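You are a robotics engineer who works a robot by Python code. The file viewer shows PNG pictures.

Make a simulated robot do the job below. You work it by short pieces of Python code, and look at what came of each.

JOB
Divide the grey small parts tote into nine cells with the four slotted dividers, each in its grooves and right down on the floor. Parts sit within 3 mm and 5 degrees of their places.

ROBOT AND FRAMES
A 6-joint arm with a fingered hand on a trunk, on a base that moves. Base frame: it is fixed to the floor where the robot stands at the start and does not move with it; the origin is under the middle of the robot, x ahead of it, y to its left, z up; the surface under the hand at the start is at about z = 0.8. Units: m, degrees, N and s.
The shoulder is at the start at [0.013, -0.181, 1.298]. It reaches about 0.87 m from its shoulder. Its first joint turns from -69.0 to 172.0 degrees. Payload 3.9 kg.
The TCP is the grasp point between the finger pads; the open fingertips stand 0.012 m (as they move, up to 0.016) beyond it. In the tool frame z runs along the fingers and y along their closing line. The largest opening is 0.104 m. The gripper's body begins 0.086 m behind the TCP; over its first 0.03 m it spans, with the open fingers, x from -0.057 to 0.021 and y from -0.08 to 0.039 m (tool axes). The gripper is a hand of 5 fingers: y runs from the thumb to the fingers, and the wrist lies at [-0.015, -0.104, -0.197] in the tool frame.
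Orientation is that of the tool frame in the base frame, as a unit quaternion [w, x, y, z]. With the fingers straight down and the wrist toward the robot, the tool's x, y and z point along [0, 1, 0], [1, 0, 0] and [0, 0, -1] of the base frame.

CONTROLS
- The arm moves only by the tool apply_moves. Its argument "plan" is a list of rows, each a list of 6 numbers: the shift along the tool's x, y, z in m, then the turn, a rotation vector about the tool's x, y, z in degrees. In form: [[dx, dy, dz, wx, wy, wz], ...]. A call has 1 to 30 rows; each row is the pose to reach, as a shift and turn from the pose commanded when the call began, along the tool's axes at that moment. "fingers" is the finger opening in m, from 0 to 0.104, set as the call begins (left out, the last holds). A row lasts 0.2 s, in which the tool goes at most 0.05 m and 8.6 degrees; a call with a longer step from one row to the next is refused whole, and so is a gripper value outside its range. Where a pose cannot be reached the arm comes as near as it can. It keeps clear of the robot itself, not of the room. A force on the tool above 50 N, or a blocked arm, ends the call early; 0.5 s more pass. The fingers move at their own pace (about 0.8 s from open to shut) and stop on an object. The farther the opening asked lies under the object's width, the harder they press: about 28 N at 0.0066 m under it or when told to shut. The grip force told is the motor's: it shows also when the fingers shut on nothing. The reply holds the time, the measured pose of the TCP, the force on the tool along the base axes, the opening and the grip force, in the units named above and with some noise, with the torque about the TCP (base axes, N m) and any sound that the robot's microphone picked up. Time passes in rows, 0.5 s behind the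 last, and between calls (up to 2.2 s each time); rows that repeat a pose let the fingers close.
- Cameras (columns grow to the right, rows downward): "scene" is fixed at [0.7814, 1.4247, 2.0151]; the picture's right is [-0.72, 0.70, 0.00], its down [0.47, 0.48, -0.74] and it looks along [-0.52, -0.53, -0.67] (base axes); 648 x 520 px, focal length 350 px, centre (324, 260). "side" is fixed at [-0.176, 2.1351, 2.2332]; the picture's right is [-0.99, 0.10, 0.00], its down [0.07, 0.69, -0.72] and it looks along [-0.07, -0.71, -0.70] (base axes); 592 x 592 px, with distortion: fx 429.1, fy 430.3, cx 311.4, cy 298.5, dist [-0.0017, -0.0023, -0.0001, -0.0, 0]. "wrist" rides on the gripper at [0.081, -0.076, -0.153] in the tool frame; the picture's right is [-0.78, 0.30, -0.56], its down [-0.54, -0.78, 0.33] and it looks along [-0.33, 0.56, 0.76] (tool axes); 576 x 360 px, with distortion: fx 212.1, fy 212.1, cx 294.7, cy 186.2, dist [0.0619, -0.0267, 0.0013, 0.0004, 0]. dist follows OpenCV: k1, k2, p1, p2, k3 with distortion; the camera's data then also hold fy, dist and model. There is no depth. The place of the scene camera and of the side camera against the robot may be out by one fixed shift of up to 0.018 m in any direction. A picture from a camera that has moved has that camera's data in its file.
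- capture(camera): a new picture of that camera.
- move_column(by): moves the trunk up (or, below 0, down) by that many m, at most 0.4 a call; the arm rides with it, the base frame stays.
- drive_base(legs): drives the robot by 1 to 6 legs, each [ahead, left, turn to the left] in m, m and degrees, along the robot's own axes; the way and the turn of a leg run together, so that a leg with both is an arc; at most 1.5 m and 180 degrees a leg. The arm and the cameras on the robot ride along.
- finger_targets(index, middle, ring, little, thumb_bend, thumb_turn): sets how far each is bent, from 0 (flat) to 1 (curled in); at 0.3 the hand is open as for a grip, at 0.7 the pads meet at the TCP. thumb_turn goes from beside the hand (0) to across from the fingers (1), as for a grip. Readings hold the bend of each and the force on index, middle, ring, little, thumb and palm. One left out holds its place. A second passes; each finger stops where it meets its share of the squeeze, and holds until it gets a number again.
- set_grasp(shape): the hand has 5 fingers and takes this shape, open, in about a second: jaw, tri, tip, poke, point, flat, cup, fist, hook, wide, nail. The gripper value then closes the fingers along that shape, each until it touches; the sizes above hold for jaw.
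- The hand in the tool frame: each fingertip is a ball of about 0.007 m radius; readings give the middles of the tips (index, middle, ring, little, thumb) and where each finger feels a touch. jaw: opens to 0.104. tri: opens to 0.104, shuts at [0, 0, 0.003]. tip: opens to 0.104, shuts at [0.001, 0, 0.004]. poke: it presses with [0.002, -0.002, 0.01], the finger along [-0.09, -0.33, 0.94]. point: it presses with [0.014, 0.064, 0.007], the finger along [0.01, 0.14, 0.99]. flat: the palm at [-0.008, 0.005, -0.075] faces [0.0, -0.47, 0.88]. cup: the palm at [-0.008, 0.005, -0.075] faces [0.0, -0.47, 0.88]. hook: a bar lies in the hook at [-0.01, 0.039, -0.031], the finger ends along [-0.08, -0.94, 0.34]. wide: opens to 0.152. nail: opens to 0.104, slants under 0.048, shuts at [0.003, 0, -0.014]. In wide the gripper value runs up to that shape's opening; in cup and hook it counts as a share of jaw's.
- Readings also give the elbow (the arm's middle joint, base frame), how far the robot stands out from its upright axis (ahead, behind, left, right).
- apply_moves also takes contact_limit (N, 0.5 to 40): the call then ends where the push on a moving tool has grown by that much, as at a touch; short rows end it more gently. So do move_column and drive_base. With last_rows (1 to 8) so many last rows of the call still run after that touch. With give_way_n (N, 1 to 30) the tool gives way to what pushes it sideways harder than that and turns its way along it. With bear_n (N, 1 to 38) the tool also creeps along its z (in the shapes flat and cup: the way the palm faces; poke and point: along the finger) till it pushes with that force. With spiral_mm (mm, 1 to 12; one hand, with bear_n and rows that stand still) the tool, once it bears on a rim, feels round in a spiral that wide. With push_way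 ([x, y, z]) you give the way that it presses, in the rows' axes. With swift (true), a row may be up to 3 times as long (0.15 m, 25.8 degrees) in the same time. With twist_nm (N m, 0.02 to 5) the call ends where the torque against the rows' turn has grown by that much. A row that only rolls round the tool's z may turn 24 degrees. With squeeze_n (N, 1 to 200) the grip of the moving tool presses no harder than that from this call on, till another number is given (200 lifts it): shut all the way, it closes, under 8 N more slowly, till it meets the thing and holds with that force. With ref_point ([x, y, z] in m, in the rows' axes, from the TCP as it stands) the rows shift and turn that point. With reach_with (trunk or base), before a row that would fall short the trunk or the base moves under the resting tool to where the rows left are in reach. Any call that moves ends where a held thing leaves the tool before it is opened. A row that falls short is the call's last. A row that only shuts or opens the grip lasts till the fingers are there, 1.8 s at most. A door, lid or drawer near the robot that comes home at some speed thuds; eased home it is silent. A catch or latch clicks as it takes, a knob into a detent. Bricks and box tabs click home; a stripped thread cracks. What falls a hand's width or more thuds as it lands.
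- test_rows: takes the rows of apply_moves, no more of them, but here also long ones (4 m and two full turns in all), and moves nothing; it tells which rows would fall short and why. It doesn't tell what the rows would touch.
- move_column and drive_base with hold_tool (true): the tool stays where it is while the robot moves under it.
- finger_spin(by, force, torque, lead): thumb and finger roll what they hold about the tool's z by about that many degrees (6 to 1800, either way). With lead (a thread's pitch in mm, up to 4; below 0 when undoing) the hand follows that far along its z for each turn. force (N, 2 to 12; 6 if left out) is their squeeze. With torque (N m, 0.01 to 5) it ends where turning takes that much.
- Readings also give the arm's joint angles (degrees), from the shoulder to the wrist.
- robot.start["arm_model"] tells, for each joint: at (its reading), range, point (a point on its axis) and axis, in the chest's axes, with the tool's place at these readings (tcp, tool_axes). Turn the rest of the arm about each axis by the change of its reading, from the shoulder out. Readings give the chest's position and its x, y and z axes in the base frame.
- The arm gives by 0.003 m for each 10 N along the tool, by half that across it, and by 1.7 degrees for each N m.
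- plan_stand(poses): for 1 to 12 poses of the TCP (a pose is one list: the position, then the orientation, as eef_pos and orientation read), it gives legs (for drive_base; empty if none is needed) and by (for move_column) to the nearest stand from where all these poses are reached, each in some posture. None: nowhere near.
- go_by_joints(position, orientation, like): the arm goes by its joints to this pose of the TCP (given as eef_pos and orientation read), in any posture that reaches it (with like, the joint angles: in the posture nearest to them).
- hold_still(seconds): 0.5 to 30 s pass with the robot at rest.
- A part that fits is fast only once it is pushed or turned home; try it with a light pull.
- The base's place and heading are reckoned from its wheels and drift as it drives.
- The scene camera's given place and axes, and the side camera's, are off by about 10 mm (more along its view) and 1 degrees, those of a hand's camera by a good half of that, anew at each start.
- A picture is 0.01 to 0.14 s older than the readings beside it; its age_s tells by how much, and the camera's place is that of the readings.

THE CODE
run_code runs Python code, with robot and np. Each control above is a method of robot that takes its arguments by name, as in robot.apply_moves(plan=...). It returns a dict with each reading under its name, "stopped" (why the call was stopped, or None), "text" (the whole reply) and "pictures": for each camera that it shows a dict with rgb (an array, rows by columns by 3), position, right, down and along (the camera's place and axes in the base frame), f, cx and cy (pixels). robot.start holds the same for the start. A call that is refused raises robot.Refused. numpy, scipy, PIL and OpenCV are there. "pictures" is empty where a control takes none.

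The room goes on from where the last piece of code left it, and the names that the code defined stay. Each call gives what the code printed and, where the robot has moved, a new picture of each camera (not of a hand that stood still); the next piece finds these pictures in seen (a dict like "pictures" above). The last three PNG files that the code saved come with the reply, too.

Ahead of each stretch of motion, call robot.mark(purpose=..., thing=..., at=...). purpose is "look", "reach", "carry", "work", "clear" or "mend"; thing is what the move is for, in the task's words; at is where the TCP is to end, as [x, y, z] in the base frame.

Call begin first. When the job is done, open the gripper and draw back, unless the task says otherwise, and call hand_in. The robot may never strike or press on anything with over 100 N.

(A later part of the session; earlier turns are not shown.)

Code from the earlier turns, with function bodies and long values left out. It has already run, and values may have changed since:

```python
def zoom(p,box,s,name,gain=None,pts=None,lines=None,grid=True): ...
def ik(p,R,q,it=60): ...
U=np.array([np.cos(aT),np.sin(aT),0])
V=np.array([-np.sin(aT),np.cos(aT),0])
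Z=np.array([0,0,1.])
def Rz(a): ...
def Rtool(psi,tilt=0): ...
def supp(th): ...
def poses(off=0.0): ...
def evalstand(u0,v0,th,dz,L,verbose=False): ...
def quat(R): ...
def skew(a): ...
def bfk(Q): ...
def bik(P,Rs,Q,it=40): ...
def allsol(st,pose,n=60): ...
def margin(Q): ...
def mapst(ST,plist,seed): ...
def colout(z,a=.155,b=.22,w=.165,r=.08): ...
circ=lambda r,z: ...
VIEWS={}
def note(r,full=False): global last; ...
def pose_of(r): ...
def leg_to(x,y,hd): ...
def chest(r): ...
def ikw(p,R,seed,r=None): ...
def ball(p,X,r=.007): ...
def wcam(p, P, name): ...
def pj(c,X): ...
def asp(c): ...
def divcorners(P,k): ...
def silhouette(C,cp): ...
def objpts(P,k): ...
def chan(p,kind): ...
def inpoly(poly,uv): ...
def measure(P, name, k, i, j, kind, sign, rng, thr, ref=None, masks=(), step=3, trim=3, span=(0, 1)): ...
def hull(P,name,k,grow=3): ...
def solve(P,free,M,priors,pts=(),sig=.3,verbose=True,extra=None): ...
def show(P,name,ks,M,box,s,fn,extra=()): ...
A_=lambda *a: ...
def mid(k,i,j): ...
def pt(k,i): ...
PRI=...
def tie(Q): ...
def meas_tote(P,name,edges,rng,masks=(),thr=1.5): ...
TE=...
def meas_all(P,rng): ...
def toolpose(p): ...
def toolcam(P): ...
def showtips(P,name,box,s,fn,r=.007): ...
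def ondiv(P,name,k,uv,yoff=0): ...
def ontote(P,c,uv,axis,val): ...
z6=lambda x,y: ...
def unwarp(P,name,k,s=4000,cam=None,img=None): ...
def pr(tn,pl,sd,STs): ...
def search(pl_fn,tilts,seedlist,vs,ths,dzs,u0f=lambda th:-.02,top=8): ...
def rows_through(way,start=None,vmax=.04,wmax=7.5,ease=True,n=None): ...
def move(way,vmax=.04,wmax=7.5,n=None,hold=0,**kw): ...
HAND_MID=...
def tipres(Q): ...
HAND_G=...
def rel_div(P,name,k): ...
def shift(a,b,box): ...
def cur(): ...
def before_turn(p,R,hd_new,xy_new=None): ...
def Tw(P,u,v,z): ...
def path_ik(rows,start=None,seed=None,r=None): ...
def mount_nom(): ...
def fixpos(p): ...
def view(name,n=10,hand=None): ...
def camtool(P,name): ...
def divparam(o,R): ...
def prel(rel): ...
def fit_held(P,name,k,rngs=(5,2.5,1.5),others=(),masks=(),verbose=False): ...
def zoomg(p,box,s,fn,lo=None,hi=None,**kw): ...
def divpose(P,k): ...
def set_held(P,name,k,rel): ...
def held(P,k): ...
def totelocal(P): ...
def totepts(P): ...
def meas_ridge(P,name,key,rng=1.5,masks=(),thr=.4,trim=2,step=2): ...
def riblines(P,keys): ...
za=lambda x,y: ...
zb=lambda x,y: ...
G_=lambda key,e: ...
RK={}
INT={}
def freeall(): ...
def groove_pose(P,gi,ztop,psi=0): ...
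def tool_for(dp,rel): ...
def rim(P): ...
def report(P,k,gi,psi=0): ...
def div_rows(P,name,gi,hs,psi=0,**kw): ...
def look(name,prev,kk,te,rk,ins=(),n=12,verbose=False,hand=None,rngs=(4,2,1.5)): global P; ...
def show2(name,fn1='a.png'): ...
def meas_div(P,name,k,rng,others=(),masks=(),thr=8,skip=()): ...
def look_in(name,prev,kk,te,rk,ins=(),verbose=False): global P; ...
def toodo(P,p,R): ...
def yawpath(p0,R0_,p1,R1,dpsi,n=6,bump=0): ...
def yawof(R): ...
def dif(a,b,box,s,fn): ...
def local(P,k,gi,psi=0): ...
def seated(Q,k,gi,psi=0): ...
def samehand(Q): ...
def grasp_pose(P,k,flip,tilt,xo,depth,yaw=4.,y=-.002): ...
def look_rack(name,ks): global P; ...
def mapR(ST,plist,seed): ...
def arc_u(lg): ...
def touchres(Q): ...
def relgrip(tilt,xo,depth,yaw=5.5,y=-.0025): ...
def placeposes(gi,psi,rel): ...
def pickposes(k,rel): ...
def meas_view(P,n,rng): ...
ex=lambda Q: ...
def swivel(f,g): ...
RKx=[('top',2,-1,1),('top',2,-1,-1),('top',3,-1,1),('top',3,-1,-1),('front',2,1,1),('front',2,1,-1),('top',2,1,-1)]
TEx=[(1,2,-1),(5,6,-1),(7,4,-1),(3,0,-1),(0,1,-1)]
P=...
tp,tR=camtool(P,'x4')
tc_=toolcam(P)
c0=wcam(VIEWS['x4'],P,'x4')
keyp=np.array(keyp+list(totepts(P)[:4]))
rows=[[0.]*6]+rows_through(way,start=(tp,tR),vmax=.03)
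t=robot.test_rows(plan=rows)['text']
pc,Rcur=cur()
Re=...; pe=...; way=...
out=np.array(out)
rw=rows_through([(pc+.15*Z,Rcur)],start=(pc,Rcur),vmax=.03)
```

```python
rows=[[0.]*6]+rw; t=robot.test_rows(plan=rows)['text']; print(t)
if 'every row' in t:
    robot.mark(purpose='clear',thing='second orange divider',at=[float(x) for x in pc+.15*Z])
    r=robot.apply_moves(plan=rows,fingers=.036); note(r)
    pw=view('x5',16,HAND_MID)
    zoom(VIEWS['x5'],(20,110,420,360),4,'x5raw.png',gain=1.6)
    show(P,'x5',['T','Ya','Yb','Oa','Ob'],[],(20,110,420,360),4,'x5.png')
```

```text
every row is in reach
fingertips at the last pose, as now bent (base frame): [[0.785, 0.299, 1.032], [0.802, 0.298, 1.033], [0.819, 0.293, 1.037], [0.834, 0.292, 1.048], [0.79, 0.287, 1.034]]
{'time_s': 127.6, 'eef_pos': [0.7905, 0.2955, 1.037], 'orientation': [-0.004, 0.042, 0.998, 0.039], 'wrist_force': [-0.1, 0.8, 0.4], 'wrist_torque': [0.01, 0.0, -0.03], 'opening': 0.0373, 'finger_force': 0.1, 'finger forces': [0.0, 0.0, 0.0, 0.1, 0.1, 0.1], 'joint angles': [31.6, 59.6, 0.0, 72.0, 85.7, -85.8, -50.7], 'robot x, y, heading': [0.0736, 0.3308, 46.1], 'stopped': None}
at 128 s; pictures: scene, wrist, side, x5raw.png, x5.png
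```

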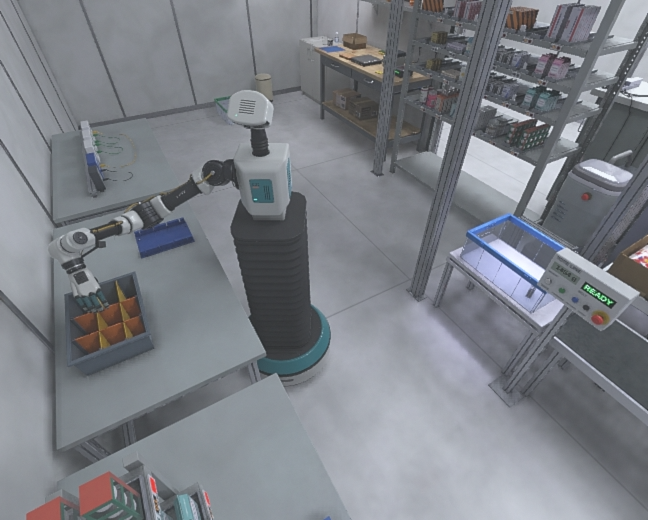

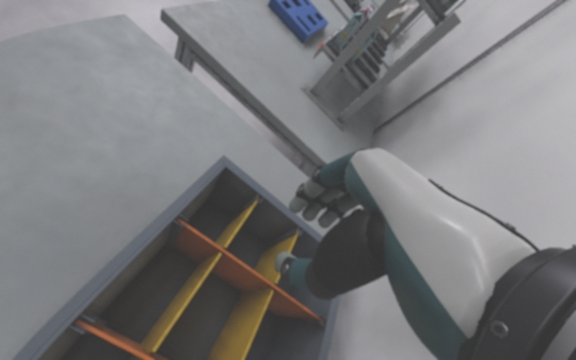

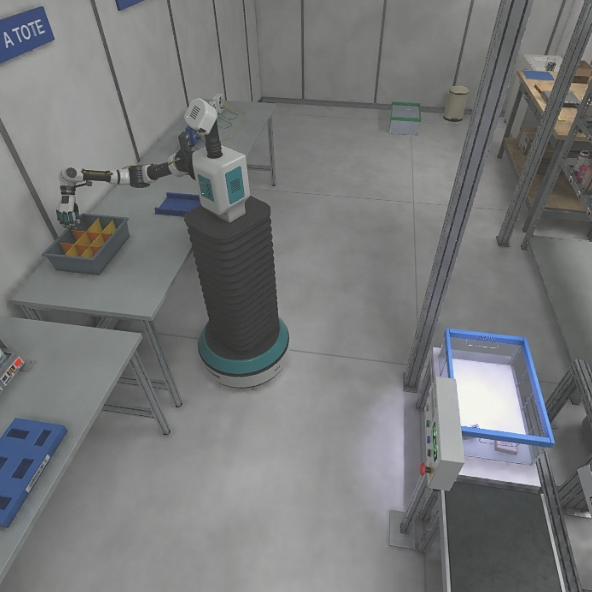

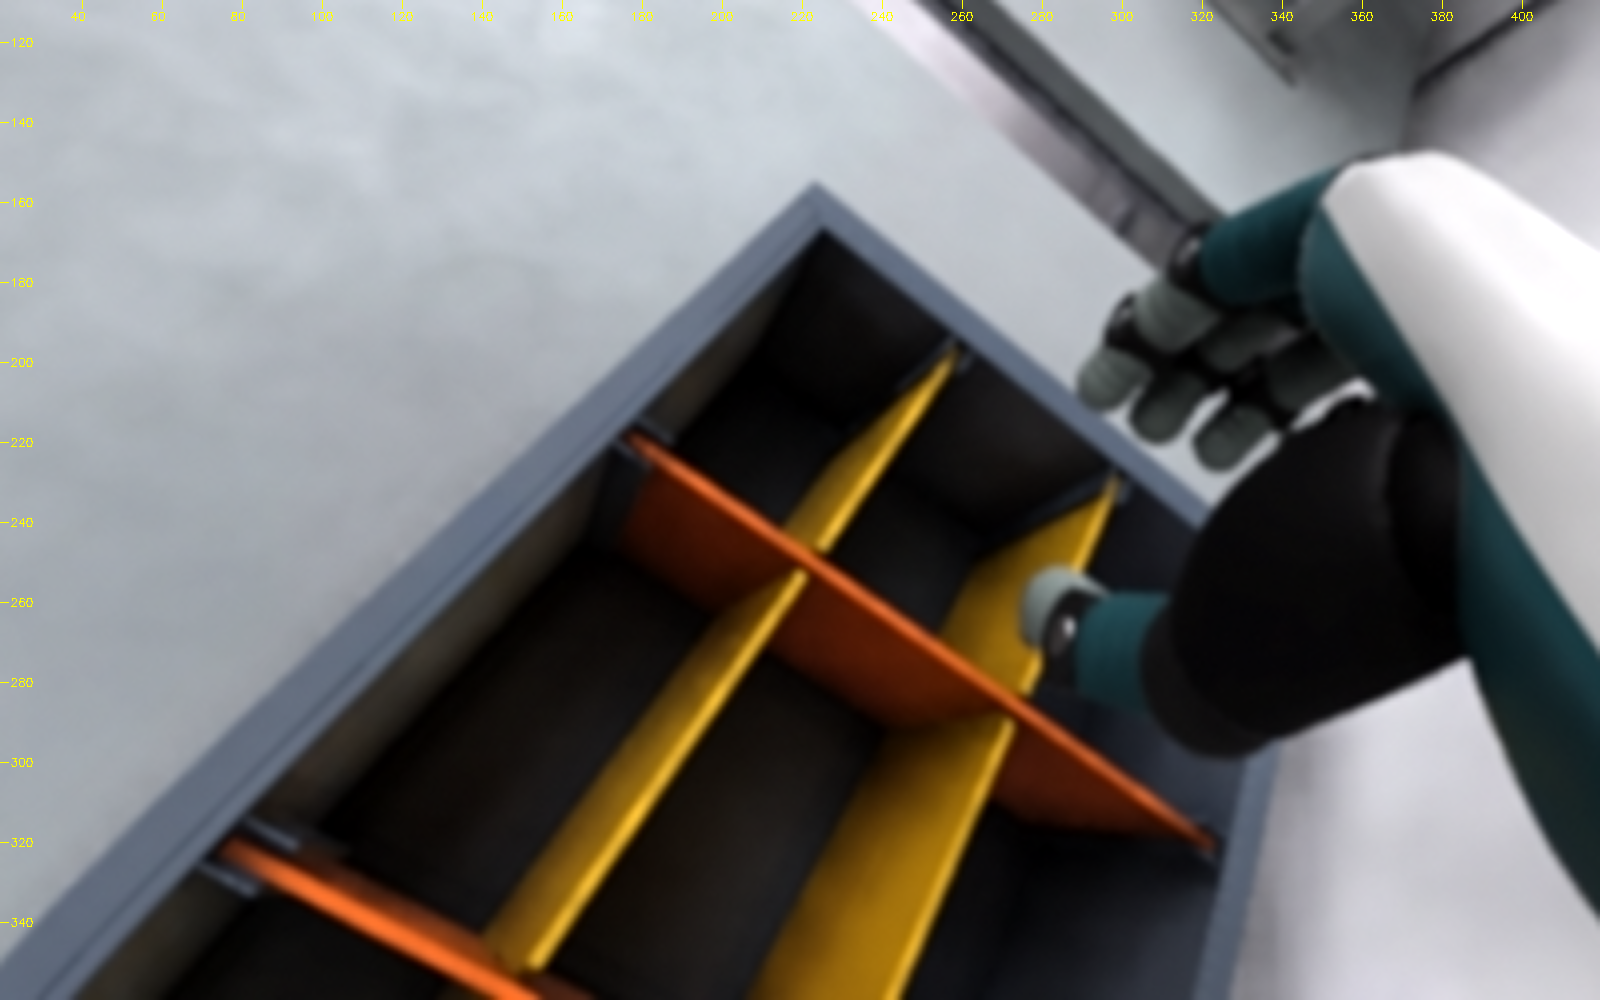

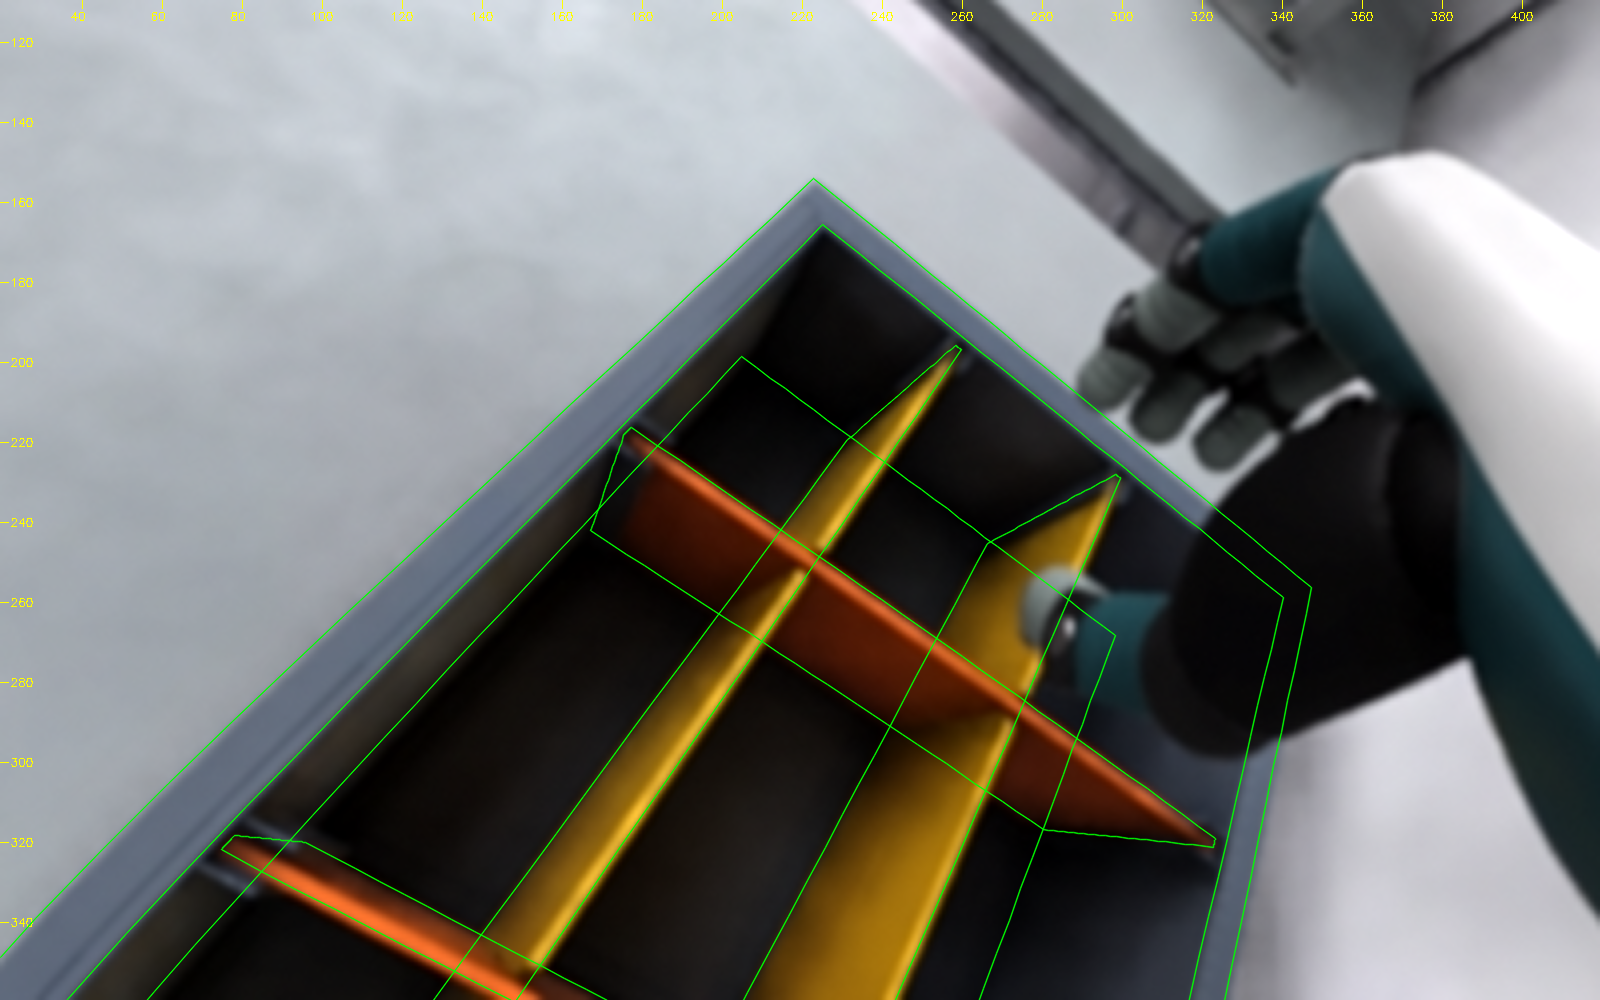

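```python
TE['x5']=TEx; RK['x5']=RKx[:4]; INT['x5']=['Ya','Yb','Ob','Oa']; PRI['v_x5']=(np.zeros(6),A_(.003,.003,.002,.001,.001,.003))
for rng in(3,2,1.5):
    M=meas_view(P,'x5',rng); P=solve(P,['v_x5'],M,PRI,verbose=rng<2)
for k,gi,psi in(('Ya',0,0),('Yb',1,0),('Oa',3,-90),('Ob',2,90)): report(P,k,gi,psi)
from PIL import Image
ims=[]
for cam,box in(('scene',(45,255,175,385)),('side',(30,185,150,305))):
    a=np.mean([robot.capture(camera=cam)['pictures'][cam]['rgb'].astype(float) for _ in range(10)],0)
    ims.append(Image.fromarray(np.clip(a*1.3,0,255).astype(np.uint8)).crop(box).resize((780,780),Image.BICUBIC))
o_=Image.new('RGB',(1560,780)); o_.paste(ims[0],(0,0)); o_.paste(ims[1],(780,0)); o_.save('final.png')
```

```text
x5 T 1 2 95 med -0.17 sd 0.10 | x5 T 5 6 87 med 0.19 sd 0.22 | x5 T 7 4 19 med -0.14 sd 0.07 | x5 T 3 0 19 med 0.30 sd 0.17 | x5 T 0 1 25 med -0.13 sd 0.06 | x5 Ya 2 6 24 med -0.17 sd 0.12 | x5 Yb 2 6 50 med 0.04 sd 0.25 | x5 Ob 0 1 2 med -0.84 sd 0.71 | x5 Ob 2 6 41 med 0.29 sd 0.23 | x5 Oa 0 1 2 med -0.56 sd 0.66 | x5 Oa 2 6 21 med -0.51 sd 0.18 | x5 T 60 61 4 med 0.25 sd 0.03 | x5 T 64 65 4 med -0.22 sd 0.19 | x5 T 76 77 6 med -0.30 sd 0.07 | x5 T 80 81 6 med -0.33 sd 0.04 | 
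pts []
v_x5 [-0.0003  0.0011 -0.0009  0.0001  0.0003 -0.0014] +- [0.0002 0.0003 0.0002 0.0009 0.0008 0.0007]
Ya [along, across, below rim] mm: bottom +x [163.7   0.4 108.9] bottom -x [-163.9   -0.3  108.7] top +x [171.3   0.5   4.9] top -x [-171.4   -0.3    4.7]
Yb [along, across, below rim] mm: bottom +x [163.7  -0.1 108.9] bottom -x [-163.9    0.1  108.9] top +x [171.3  -0.    4.9] top -x [-171.4    0.2    4.9]
Oa [along, across, below rim] mm: bottom +x [114.1   1.2 109. ] bottom -x [-113.7    1.2  109. ] top +x [121.6   1.2   5. ] top -x [-121.3    1.2    5. ]
Ob [along, across, below rim] mm: bottom +x [113.9  -0.1 108. ] bottom -x [-113.8    0.1  108. ] top +x [121.5  -0.1   3.9] top -x [-121.4    0.1    3.9]
at 128 s; pictures: final.png
```

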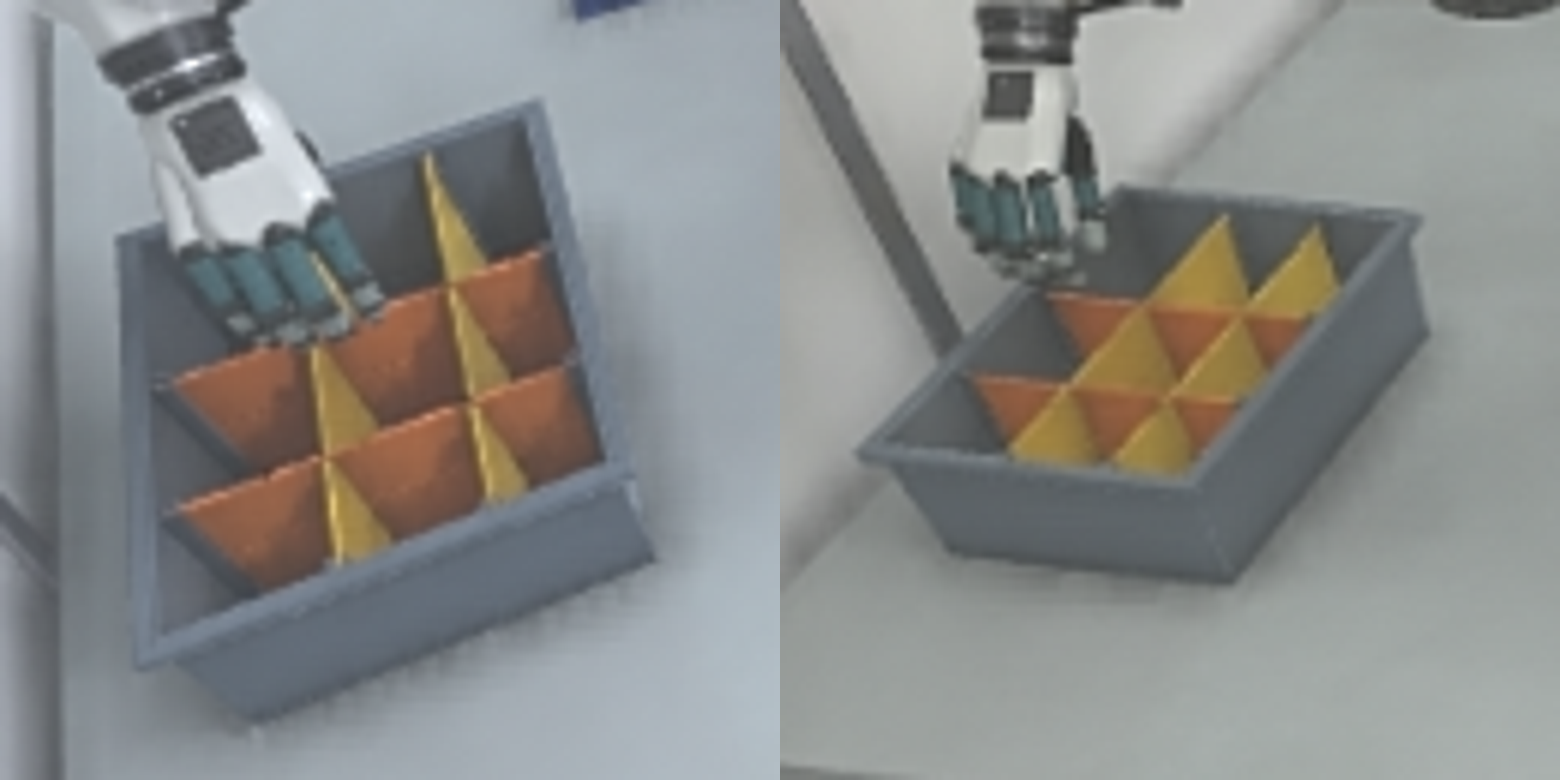

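Request:
hand_in()

```text
Handed in.
```

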